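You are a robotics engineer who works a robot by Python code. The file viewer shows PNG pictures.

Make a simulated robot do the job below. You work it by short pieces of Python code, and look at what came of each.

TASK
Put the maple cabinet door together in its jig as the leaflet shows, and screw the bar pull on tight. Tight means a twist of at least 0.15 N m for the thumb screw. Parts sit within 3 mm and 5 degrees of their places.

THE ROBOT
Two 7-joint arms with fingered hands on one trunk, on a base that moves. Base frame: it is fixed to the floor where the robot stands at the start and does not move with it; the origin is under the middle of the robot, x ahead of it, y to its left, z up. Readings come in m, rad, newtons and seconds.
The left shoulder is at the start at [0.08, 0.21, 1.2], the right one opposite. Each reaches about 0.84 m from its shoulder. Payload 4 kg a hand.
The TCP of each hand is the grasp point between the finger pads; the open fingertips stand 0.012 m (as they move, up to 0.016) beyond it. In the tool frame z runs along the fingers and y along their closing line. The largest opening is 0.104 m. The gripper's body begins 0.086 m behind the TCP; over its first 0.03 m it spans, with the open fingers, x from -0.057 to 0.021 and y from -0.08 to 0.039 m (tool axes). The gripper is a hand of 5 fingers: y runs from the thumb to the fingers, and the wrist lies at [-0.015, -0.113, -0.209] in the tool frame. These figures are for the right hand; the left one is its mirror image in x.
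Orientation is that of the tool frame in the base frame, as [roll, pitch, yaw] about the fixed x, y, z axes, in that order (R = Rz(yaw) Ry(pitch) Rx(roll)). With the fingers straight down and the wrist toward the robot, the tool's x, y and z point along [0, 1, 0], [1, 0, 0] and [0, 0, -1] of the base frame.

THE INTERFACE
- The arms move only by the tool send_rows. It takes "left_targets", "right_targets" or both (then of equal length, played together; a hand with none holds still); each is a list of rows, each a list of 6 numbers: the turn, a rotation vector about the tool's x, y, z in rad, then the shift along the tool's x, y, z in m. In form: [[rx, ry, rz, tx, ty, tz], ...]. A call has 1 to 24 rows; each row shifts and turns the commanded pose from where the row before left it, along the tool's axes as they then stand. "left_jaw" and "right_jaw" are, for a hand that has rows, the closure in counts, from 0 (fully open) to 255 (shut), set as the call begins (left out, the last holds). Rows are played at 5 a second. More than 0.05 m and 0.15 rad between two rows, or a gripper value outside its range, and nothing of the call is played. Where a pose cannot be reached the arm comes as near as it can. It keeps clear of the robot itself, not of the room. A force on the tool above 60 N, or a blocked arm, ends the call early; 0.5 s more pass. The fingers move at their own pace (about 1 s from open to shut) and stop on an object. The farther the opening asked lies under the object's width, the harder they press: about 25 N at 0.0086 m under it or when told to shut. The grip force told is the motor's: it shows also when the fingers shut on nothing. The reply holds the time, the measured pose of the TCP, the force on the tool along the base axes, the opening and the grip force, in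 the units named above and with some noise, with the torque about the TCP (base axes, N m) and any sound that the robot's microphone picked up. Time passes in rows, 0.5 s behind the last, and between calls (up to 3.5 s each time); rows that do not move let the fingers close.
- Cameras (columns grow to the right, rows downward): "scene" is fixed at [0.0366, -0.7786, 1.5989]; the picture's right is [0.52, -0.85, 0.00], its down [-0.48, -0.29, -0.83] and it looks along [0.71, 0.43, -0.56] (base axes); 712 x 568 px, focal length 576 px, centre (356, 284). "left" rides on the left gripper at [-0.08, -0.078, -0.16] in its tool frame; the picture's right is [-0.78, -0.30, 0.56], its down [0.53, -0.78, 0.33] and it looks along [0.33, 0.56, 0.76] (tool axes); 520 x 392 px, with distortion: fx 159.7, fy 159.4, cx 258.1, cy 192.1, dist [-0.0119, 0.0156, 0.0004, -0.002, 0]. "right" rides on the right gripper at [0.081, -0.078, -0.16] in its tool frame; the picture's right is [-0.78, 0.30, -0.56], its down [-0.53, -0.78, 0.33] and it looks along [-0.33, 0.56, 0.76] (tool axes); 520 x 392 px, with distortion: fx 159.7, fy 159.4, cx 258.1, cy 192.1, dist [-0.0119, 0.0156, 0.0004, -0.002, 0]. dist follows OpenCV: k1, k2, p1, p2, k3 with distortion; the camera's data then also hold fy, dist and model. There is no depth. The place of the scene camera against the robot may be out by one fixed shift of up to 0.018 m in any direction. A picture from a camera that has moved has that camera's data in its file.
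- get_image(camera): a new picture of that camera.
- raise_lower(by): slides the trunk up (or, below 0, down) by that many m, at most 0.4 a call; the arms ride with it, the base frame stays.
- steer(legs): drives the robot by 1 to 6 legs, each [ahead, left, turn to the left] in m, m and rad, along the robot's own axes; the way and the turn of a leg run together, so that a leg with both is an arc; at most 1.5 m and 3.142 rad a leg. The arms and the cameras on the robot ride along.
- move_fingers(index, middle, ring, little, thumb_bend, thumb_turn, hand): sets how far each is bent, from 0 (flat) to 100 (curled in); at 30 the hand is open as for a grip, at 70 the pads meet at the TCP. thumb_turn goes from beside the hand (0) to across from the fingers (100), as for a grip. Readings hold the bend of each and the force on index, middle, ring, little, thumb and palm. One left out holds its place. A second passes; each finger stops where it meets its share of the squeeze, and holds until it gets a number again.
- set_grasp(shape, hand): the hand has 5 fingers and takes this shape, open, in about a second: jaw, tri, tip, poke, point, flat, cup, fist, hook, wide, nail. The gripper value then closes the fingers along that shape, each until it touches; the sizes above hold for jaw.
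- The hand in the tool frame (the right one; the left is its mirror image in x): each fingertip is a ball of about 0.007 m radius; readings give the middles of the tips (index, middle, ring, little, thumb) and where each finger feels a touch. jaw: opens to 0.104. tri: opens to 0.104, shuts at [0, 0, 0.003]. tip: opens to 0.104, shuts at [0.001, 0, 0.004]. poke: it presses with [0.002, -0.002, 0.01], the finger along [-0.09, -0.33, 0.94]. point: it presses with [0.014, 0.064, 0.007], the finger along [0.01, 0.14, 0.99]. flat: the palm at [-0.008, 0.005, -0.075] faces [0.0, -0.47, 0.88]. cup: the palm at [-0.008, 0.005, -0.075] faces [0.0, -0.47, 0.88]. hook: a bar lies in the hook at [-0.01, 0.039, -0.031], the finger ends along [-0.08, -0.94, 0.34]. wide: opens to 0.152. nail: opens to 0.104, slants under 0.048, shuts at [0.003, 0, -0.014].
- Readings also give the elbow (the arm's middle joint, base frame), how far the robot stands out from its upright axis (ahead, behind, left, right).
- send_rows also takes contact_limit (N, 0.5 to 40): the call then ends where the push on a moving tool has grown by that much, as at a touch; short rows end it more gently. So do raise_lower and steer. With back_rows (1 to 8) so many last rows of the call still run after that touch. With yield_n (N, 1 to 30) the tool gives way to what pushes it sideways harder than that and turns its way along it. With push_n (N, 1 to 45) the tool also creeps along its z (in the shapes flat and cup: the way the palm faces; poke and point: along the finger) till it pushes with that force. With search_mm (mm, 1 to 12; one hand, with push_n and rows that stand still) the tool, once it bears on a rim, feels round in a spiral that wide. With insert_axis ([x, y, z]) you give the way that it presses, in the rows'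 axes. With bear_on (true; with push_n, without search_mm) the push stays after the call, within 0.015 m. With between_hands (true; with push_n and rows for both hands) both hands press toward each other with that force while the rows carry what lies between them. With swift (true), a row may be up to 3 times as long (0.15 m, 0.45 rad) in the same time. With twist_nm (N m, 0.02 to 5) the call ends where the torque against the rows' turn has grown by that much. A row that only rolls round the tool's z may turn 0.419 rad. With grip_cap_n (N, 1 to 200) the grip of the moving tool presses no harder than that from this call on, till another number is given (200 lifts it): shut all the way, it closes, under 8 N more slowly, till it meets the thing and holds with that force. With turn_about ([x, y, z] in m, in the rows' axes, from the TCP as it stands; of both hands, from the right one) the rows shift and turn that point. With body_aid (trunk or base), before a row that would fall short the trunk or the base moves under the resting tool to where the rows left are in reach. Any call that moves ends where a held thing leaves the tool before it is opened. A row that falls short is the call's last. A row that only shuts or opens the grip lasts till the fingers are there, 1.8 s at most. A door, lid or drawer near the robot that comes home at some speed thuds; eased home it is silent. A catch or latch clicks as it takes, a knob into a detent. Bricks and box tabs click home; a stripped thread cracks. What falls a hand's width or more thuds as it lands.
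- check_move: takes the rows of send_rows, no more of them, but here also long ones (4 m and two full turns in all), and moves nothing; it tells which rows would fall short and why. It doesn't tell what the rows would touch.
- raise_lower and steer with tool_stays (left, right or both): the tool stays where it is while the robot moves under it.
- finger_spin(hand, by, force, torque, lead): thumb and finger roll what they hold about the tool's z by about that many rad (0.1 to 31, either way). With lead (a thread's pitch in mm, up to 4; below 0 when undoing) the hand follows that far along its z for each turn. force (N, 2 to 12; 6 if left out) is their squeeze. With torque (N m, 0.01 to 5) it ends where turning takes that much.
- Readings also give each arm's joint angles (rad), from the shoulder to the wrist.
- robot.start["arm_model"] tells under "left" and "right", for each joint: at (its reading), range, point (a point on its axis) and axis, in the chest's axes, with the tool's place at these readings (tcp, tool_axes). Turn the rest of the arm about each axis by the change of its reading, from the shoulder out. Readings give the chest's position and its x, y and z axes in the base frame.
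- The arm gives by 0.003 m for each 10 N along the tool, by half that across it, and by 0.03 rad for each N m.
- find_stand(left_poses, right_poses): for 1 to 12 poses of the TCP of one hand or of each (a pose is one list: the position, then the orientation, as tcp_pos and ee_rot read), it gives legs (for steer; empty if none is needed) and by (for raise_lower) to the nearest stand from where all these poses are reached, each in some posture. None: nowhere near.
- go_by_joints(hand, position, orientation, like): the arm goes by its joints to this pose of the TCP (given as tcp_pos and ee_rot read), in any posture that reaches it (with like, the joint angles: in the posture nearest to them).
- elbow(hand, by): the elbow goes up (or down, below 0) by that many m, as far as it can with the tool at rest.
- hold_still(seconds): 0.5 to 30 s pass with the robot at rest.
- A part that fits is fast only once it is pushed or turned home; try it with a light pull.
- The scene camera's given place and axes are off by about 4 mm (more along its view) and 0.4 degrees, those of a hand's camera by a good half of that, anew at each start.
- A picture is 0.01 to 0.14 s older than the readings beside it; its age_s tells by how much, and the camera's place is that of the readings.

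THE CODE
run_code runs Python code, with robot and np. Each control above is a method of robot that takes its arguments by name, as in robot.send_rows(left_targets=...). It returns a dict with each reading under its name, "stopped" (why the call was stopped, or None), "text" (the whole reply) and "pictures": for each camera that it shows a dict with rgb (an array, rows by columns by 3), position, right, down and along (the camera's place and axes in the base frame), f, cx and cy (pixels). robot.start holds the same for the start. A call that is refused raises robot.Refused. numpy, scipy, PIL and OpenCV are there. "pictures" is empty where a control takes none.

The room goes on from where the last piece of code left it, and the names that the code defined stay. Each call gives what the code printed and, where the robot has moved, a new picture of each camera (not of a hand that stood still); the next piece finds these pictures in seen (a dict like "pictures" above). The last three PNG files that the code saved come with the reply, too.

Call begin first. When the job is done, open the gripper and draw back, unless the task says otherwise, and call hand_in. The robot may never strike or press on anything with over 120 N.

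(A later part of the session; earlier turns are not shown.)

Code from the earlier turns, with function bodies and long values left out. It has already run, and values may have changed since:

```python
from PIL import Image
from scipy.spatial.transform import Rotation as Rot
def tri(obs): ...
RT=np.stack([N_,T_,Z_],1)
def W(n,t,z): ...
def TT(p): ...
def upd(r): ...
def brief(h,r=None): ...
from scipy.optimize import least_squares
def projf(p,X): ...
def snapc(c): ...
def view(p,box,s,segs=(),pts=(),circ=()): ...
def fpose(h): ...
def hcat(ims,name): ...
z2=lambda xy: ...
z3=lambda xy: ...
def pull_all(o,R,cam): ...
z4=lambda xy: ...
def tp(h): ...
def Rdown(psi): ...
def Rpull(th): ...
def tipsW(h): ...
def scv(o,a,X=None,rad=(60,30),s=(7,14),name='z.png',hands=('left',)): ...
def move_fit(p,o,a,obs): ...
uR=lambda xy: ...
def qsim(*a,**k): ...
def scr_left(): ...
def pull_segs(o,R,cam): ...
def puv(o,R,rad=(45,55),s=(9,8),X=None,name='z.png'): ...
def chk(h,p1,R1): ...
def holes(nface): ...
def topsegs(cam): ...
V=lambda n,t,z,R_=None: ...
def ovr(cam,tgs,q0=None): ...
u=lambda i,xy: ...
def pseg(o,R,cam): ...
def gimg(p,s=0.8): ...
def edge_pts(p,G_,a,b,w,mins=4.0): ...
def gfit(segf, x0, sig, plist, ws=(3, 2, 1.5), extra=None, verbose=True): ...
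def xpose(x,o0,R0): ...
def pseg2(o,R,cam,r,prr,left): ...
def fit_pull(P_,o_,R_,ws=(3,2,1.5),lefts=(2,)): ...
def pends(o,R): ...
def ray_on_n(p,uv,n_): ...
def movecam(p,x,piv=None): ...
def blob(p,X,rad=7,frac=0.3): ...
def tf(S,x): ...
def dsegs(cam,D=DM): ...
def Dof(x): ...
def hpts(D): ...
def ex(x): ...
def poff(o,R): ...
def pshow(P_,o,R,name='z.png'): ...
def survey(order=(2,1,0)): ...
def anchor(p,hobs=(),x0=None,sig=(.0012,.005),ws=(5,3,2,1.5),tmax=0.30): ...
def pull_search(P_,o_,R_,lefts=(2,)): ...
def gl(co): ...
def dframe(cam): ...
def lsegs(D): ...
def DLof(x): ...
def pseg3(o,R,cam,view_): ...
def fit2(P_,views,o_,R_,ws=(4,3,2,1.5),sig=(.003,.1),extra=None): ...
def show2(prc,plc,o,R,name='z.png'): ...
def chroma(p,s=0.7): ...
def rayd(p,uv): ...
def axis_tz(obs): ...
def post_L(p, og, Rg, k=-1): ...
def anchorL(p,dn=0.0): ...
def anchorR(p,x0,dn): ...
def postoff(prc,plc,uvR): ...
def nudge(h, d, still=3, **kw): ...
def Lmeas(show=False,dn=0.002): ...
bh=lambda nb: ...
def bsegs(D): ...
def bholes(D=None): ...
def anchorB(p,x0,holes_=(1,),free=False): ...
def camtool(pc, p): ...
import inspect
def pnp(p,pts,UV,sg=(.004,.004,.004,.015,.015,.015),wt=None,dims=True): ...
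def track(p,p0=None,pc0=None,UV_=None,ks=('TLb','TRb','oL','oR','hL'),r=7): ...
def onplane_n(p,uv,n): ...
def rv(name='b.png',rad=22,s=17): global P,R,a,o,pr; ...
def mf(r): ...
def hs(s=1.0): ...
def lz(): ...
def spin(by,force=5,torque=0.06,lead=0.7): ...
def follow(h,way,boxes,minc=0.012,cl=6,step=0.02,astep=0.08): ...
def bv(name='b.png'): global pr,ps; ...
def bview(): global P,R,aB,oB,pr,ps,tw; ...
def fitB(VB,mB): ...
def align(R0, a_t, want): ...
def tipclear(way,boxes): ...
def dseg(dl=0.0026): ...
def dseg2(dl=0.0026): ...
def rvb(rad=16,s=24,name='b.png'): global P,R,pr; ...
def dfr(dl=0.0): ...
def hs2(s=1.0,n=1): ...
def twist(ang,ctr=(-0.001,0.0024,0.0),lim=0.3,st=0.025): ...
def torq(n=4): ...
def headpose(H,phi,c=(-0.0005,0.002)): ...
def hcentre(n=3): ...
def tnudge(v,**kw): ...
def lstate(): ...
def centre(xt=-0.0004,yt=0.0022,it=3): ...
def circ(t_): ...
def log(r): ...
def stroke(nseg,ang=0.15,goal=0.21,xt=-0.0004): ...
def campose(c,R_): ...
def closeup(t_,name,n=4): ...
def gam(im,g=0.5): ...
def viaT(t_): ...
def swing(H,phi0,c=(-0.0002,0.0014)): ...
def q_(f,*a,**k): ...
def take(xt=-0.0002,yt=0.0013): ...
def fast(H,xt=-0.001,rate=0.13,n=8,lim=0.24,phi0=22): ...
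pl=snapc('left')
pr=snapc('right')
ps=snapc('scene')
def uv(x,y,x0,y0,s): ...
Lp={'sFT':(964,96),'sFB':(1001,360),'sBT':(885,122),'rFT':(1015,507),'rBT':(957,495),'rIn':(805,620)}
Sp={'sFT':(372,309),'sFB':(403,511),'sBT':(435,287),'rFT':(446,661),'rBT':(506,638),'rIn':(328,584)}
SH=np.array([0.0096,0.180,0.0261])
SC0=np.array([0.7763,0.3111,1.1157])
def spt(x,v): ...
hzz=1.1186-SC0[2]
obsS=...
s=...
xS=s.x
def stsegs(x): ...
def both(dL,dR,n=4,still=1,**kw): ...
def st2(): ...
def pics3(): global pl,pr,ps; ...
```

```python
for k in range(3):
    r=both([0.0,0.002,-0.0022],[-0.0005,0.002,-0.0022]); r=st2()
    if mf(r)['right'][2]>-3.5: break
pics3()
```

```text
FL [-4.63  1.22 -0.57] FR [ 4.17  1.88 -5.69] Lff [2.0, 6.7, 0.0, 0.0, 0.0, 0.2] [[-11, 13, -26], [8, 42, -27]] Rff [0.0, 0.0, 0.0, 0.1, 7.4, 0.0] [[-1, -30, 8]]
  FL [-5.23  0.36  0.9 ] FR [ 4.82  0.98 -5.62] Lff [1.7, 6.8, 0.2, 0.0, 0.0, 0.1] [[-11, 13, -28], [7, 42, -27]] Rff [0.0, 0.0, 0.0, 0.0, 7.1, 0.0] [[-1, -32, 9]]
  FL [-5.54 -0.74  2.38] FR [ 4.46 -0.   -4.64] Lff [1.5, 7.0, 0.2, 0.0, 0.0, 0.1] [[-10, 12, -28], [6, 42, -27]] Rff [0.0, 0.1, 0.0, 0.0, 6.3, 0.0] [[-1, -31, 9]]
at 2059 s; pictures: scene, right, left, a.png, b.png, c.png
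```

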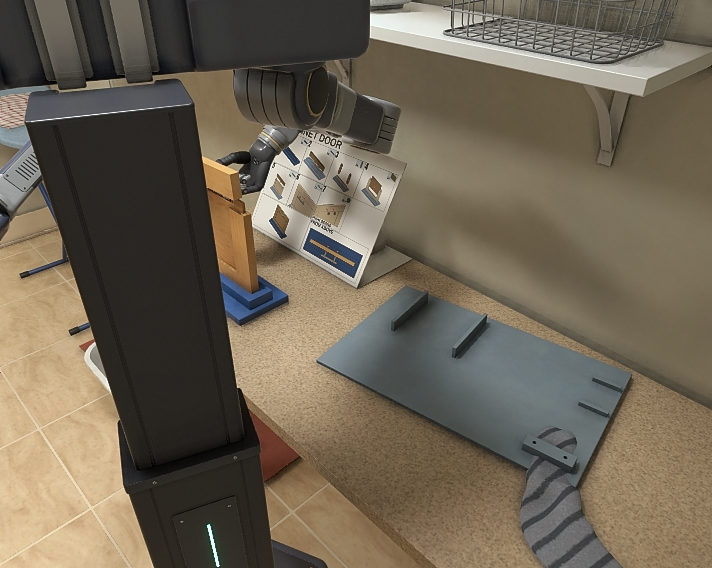

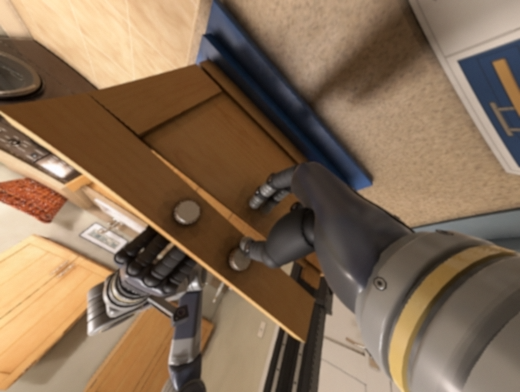

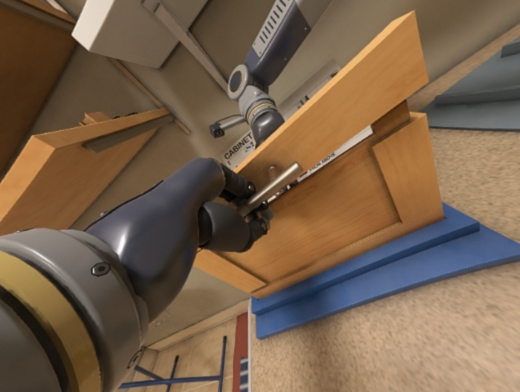

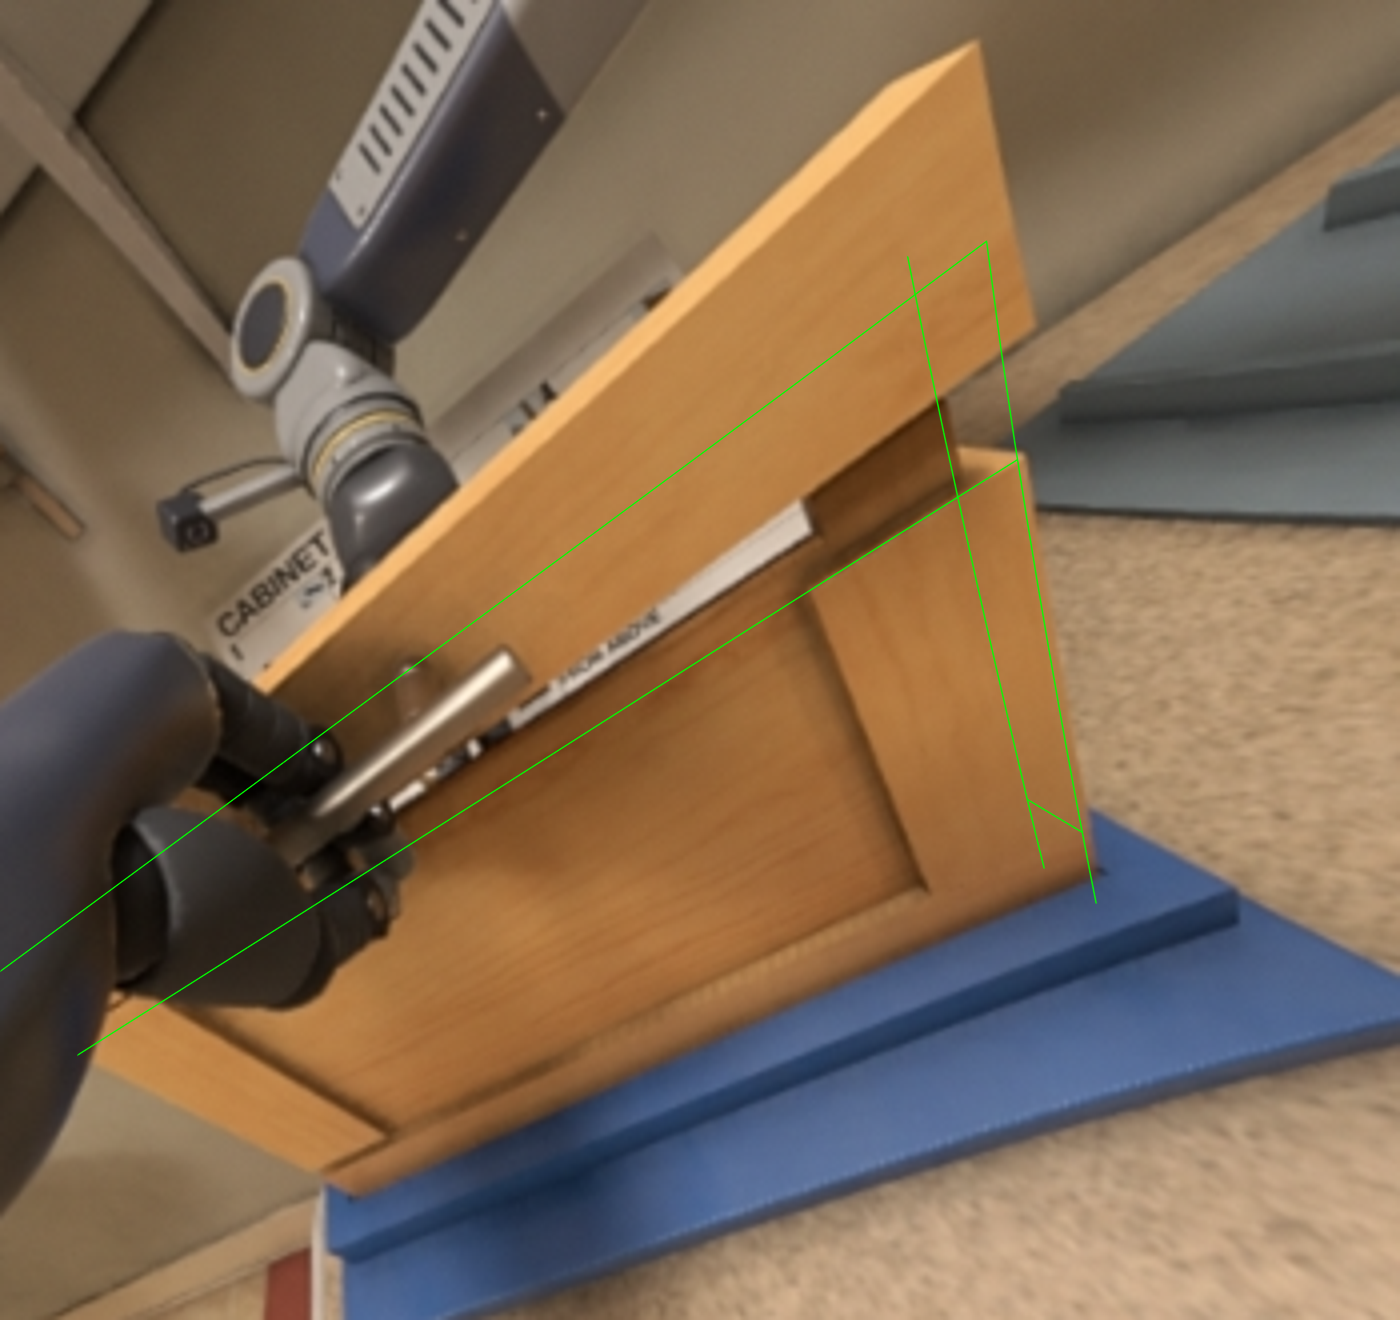

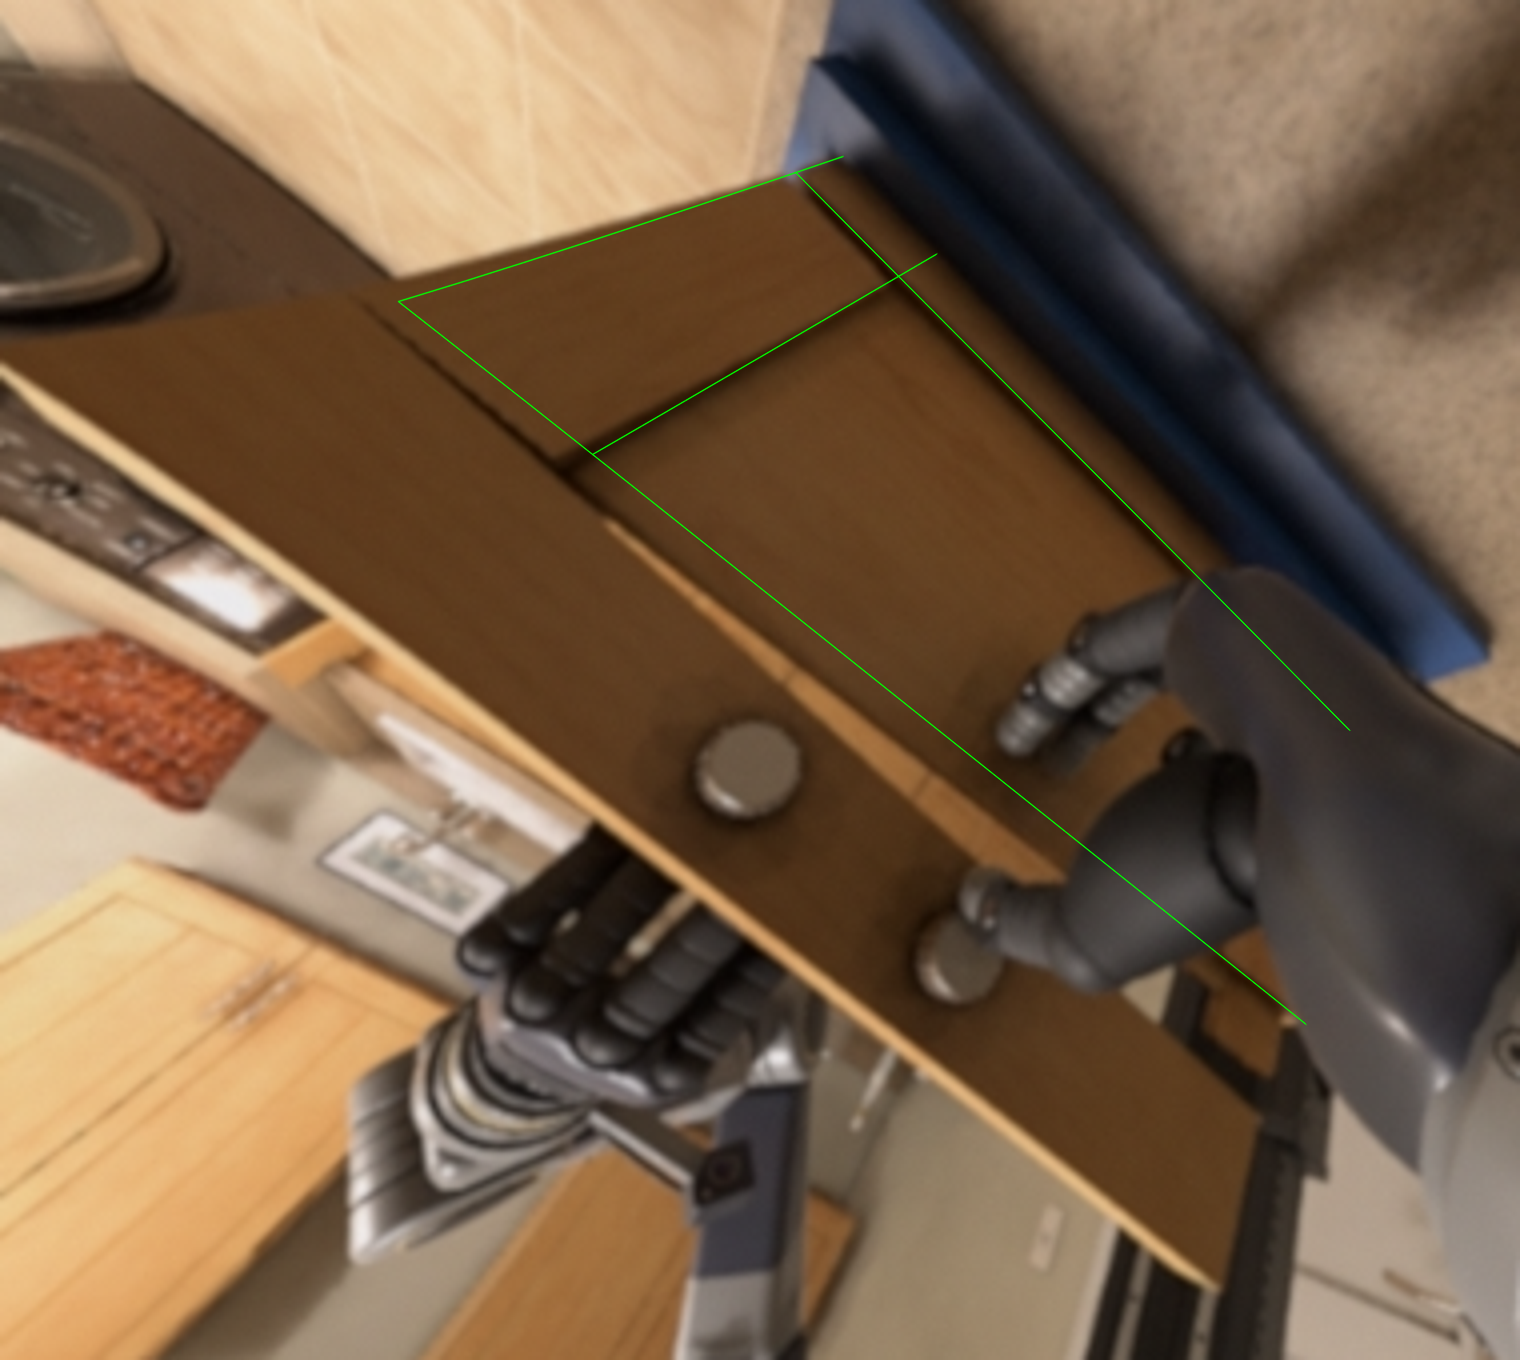

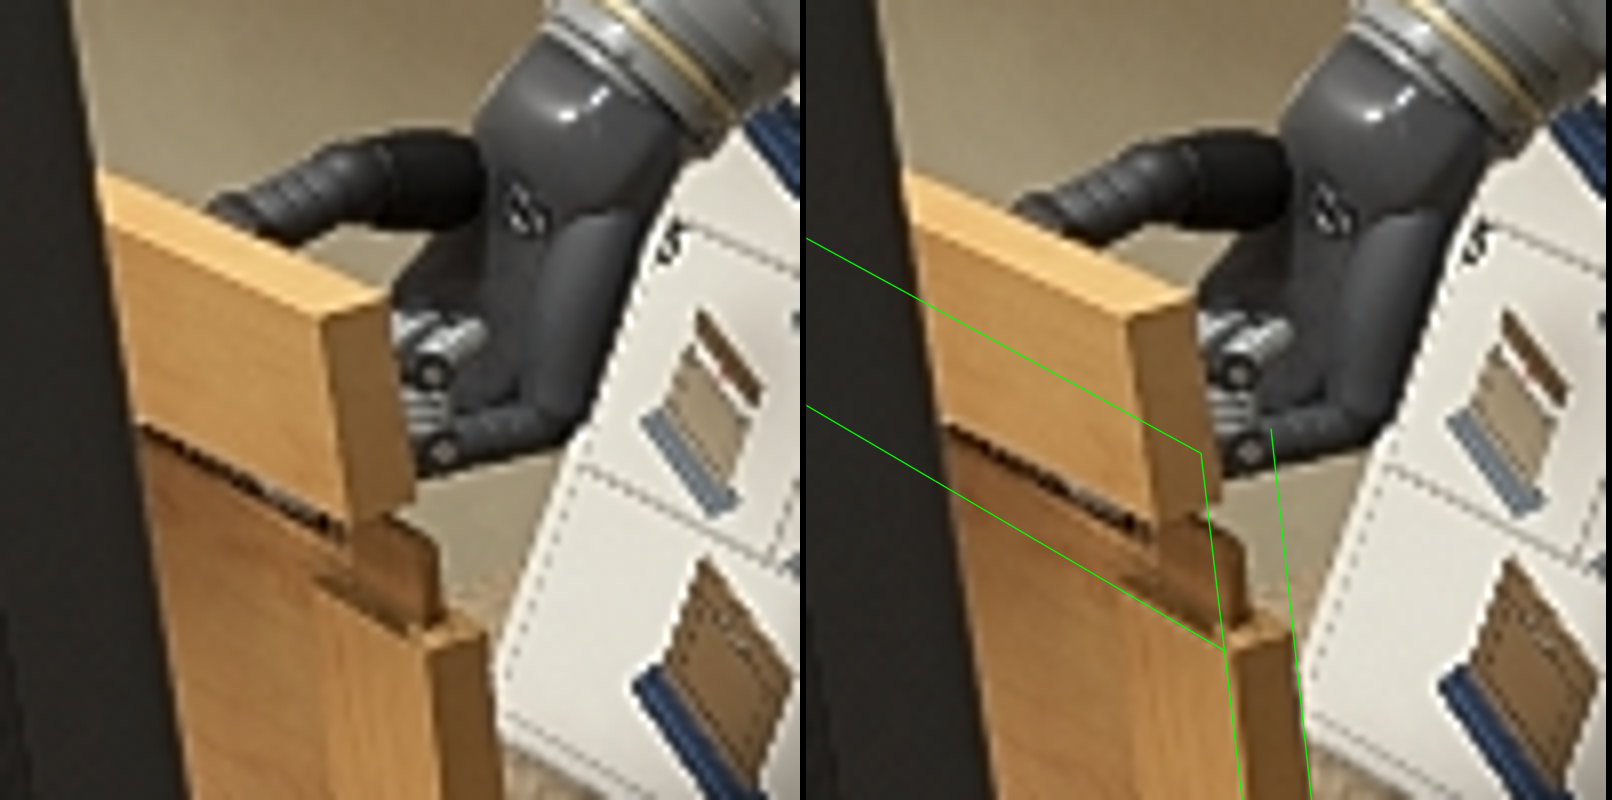

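```python
def fitS(L,S_,R_,x0=None):
    V={'FT':(-SH[0],-SH[1],SH[2]),'FB':(-SH[0],-SH[1],-SH[2]),'BT':(SH[0],-SH[1],SH[2]),'BB':(SH[0],-SH[1],-SH[2]),'LBB':(SH[0],SH[1],-SH[2]),'LBT':(SH[0],SH[1],SH[2]),'B':(SH[0]+0.0145,0.0382,hzz),'A':(SH[0]+0.0145,-0.0382,hzz)}
    ob=[(pl,uv(*u_,170,0,4),V[k]) for k,u_ in L.items()]+[(ps,uv(*u_,190,135,8),V[k]) for k,u_ in S_.items()]+[(pr,uv(*u_,0,20,4),V[k]) for k,u_ in R_.items()]
    s=least_squares(lambda x: np.concatenate([(projf(p,spt(x,v))[0]-np.array(u_))/(0.6 if p is ps else 1.5) for p,u_,v in ob]),np.zeros(6),x_scale=[.001]*3+[.01]*3); x=s.x
    print(np.round(x[:3]*1000,1),np.round(np.degrees(x[3:]),1),'max res',np.round(abs(s.fun).max(),1))
    for nm,v in(('left bottom',(0,SH[1],-SH[2])),('right bottom',(0,-SH[1],-SH[2])),('A',(SH[0]+0.01,-0.0382,hzz)),('bar',(-SH[0]-0.032,0,hzz))): print('  ',nm,np.round(TT(spt(x,v)),4))
    return x
def railtop(L,S_):
    X=[TT(tri([(pl,*uv(*L[k],170,0,4)),(ps,*uv(*S_[k],190,135,8))])[0]) for k in L]; print('   rail top outer edge mid',np.round(np.mean(X,0),4)); return np.mean(X,0)
xS=fitS({'FT':(978,40),'FB':(1034,325),'BT':(893,82)},{'FT':(320,318),'FB':(355,520),'BT':(385,294),'BB':(416,498)},{'LBB':(352,297),'BT':(1218,1287),'BB':(1262,1118),'B':(752,768),'A':(958,958)})
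railtop({'F':(1025,455),'B':(960,448)},{'F':(425,649),'B':(485,628)}); brief('left'); brief('right')
```

```text
[-4.9  4.5 22. ] [-4.5 -0.7 -2.3] max res 1.6
   left bottom [0.7788 0.4928 1.0977]
   right bottom [0.7645 0.1342 1.1258]
   A [0.7894 0.277  1.1439]
   bar [0.7298 0.3174 1.1401]
   rail top outer edge mid [0.7762 0.1294 1.0895]
left T [0.7348 0.325  1.1091] z [ 0.418 -0.014 -0.908] y [ 0.908 -0.023  0.418] F [-5.5  0.3  2.3] M [ 0.04 -0.28  0.07] op 0.0 gf 10.0 | stop: None
right T [0.8007 0.287  1.101 ] z [-1.     0.012 -0.   ] y [ 0.002  0.14  -0.99 ] F [ 4.3  0.2 -4.8] M [0.03 0.12 0.06] op 0.0368 gf 0.0 | stop: None
at 2059 s; pictures: none, as the robot has not moved
```

```python
for k in range(3):
    r=both([0.0008,-0.001,0.0004],[0.002,-0.001,0.0002]); r=st2()
pics3()
```

```text
FL [-3.66 -0.05  1.43] FR [ 3.11 -0.39 -4.65] Lff [2.2, 5.8, 0.1, 0.0, 0.1, 0.0] [[-11, 13, -28], [7, 42, -28]] Rff [0.0, 0.0, 0.0, 0.0, 5.1, 0.0] [[-1, -31, 8]]
  FL [-2.68  1.13  0.68] FR [ 2.11 -0.45 -3.86] Lff [2.5, 5.3, 0.2, 0.1, 0.0, 0.1] [[-11, 13, -28], [8, 43, -27]] Rff [0.0, 0.0, 0.1, 0.1, 4.5, 0.1] [[-1, -30, 8]]
  FL [-2.35  0.82  0.48] FR [ 1.74 -0.45 -4.45] Lff [3.2, 5.5, 0.1, 0.0, 0.1, 0.1] [[-11, 14, -28], [8, 42, -28]] Rff [0.0, 0.1, 0.2, 0.0, 4.1, 0.1] [[-2, -31, 8]]
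at 2065 s; pictures: scene, right, left, a.png, b.png, c.png
```

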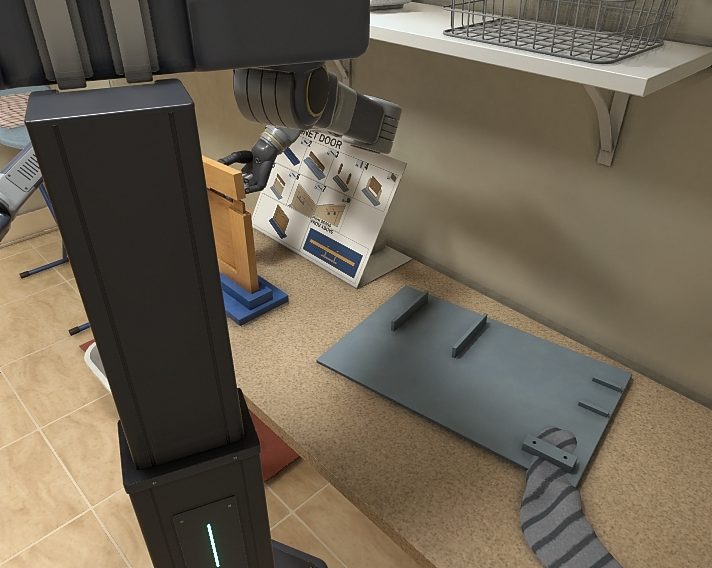

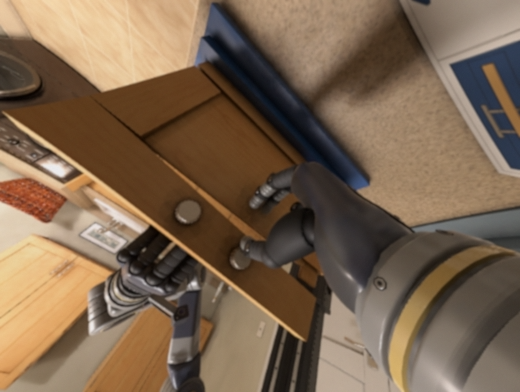

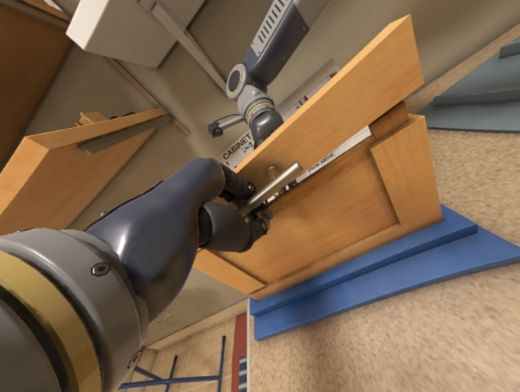

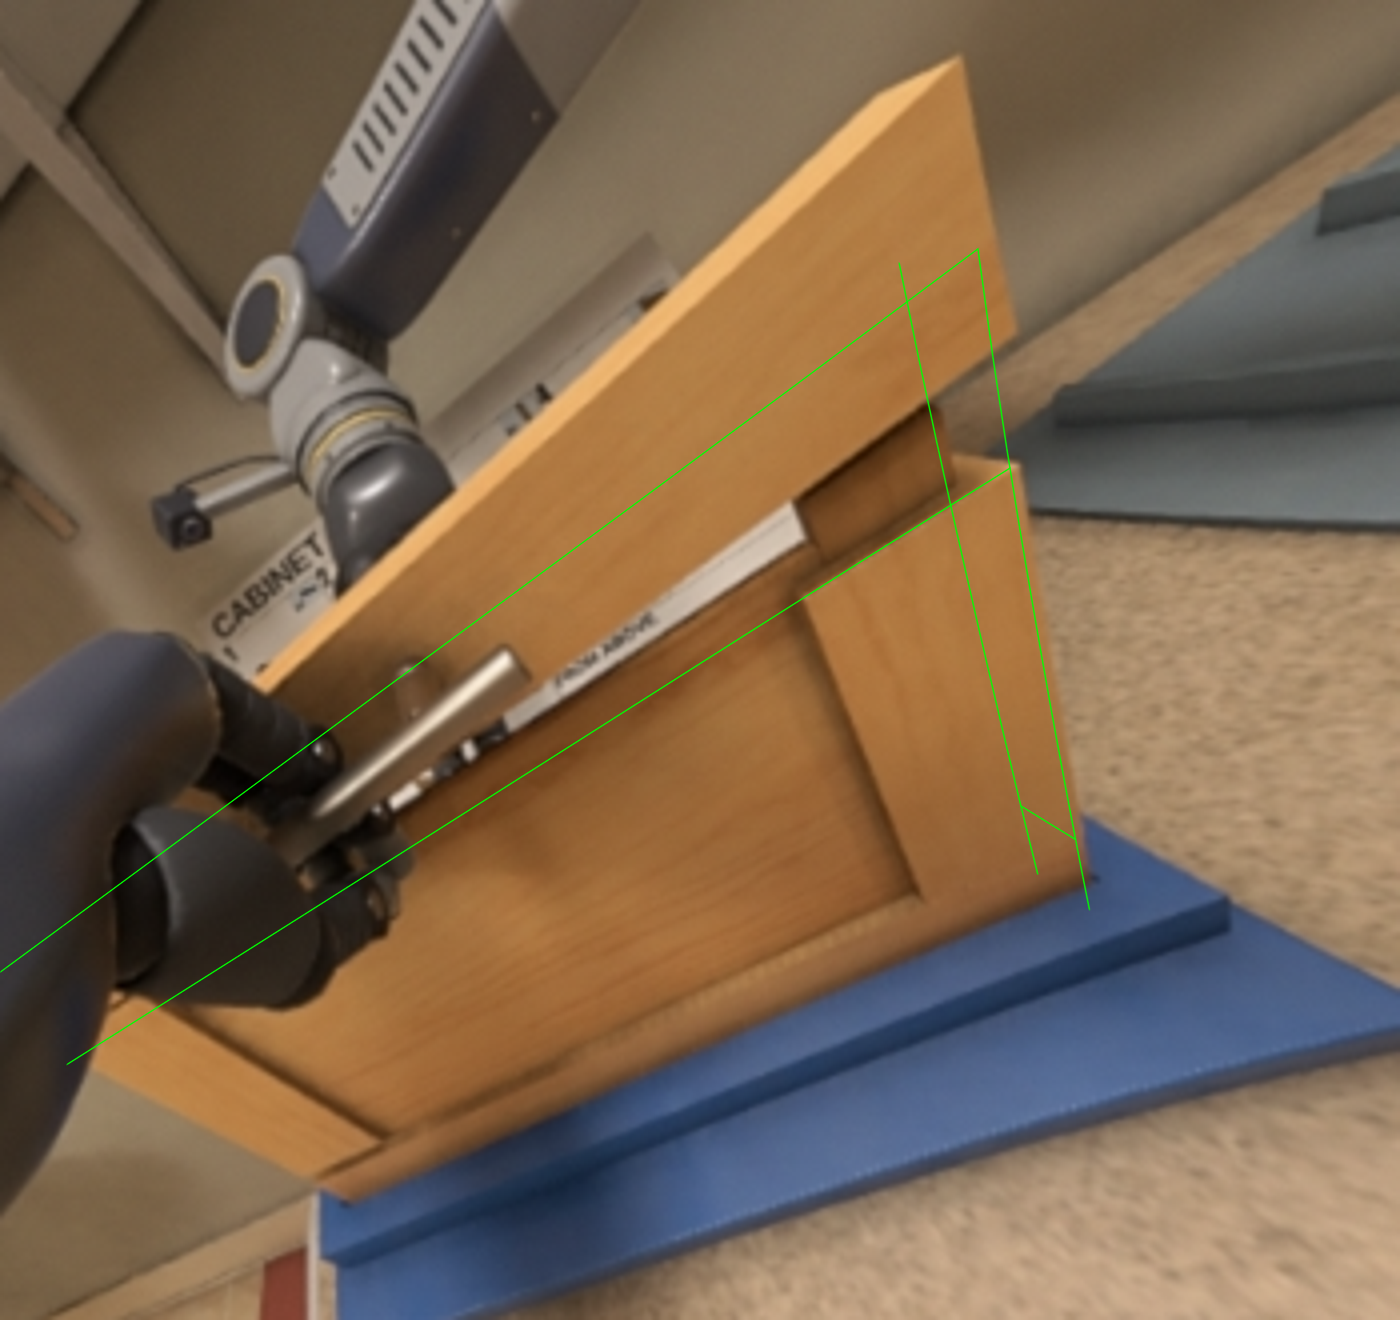

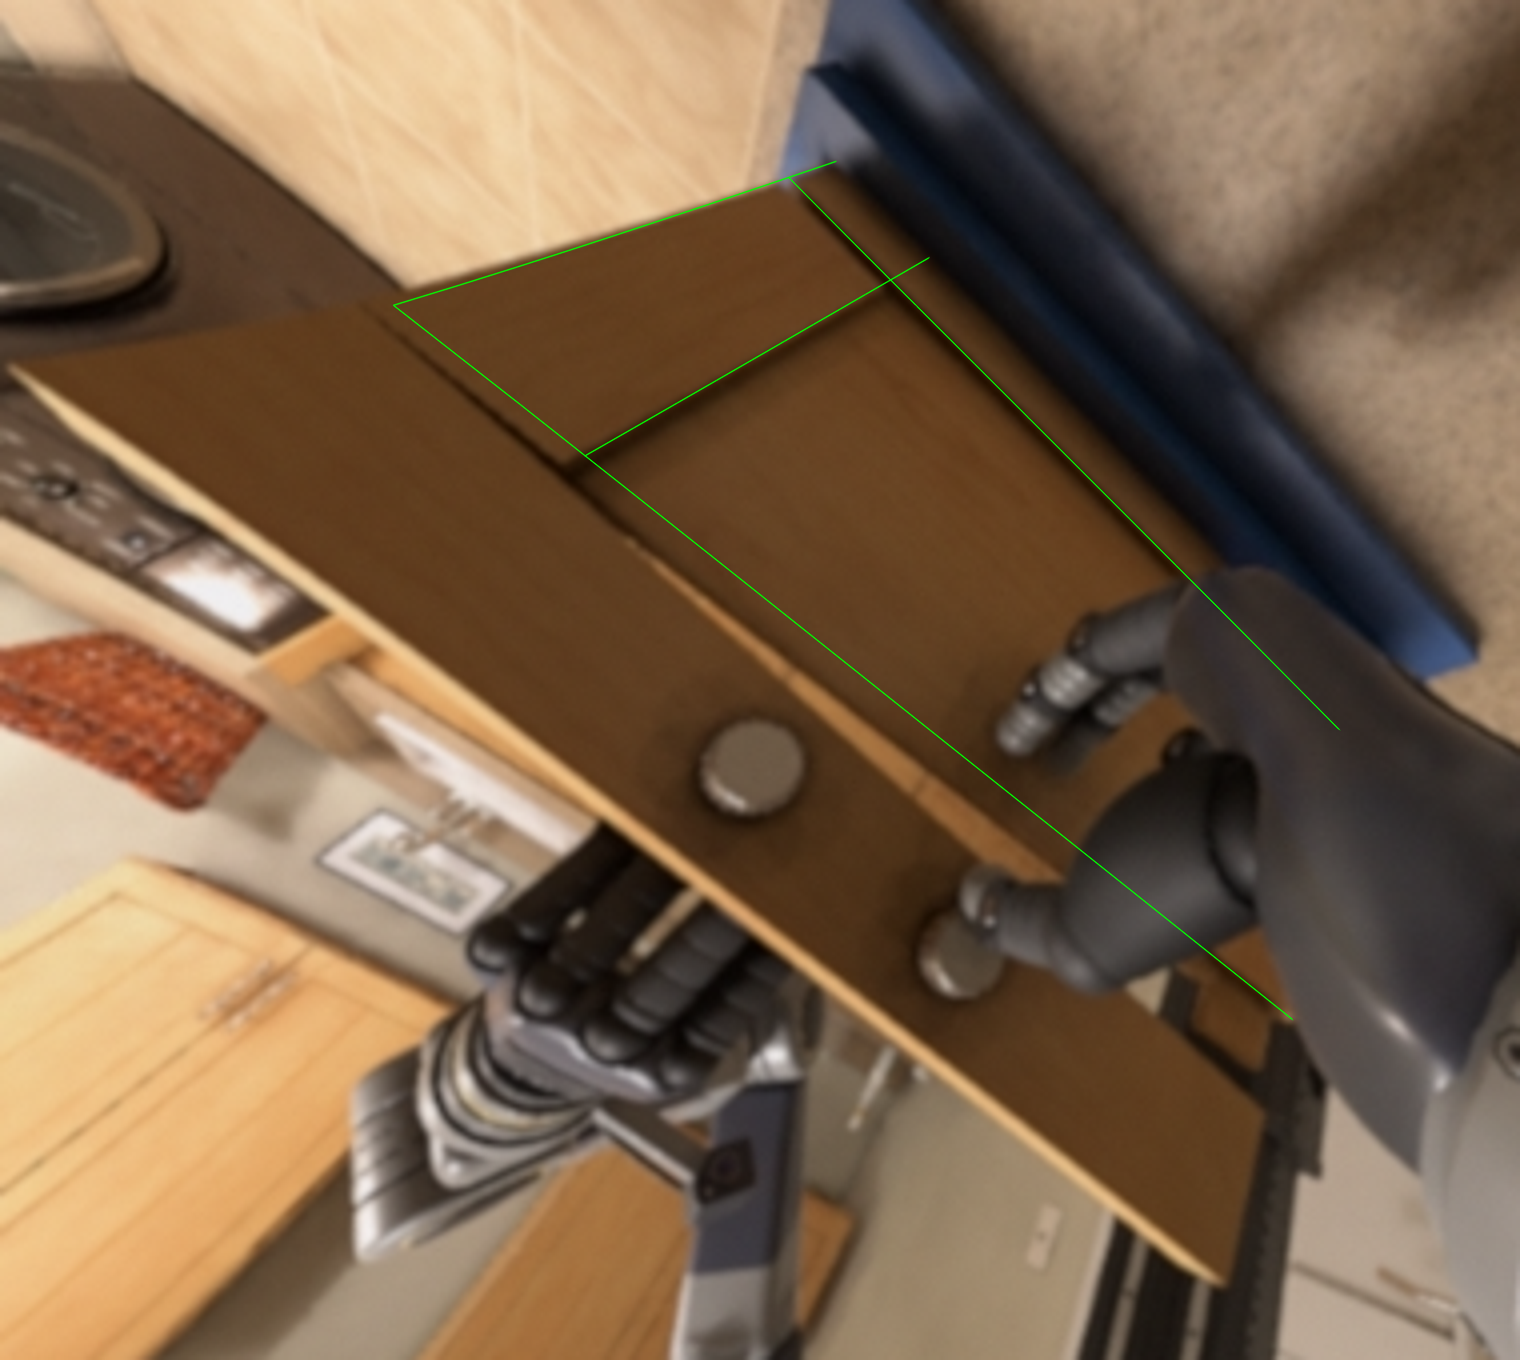

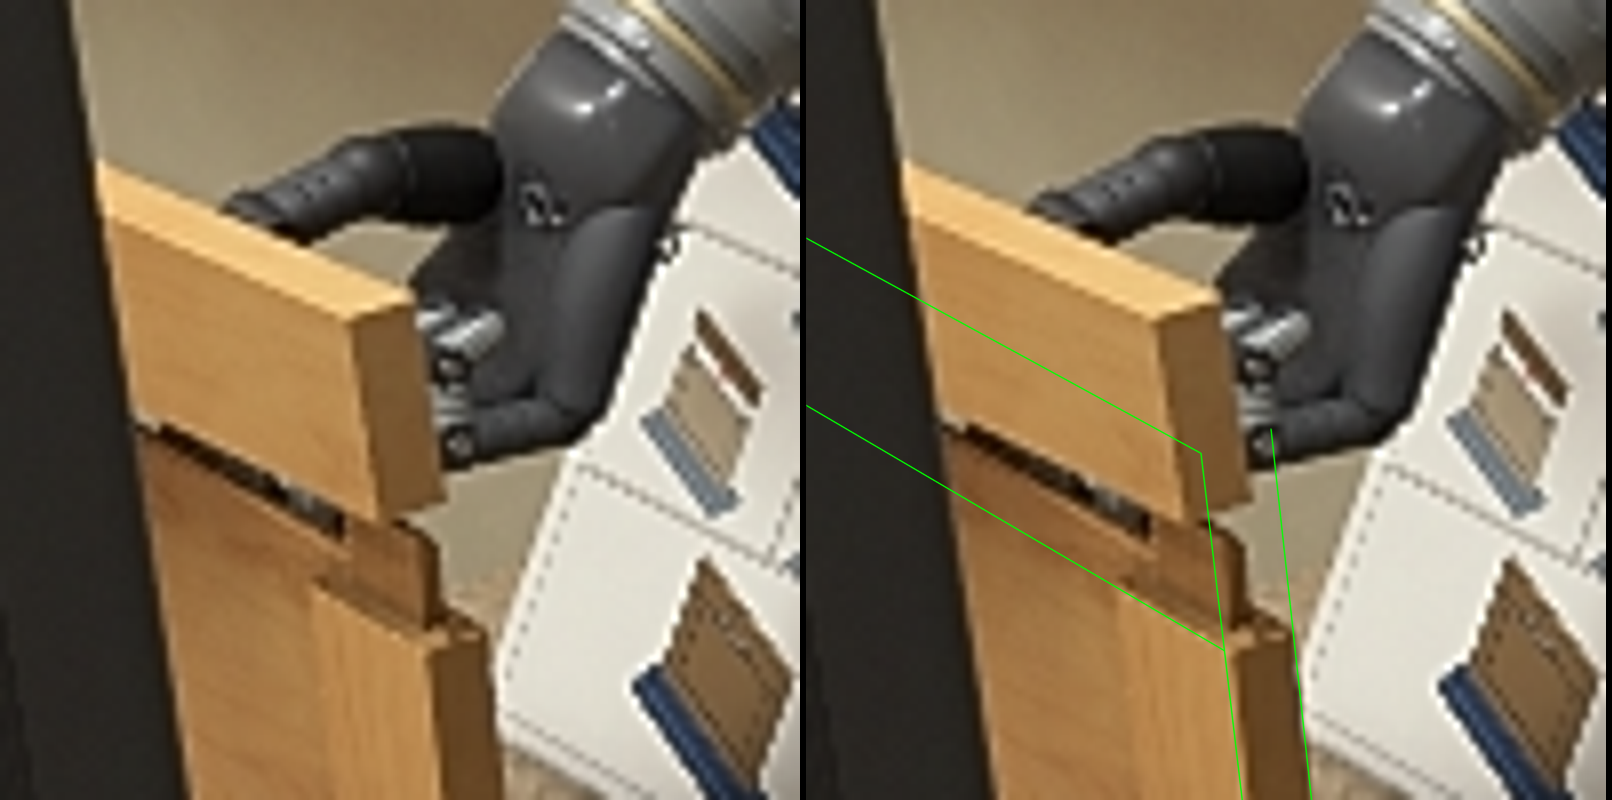

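```python
import inspect
pics3(); st2()
print(SH, hzz)
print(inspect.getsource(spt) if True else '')
```

```text
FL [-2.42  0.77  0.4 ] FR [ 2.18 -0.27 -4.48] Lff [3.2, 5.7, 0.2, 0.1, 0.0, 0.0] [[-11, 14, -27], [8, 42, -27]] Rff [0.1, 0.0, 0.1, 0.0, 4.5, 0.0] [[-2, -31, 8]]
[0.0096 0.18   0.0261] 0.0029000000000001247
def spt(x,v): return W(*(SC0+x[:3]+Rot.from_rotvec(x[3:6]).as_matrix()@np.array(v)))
at 2065 s; pictures: scene, a.png, b.png, c.png
```

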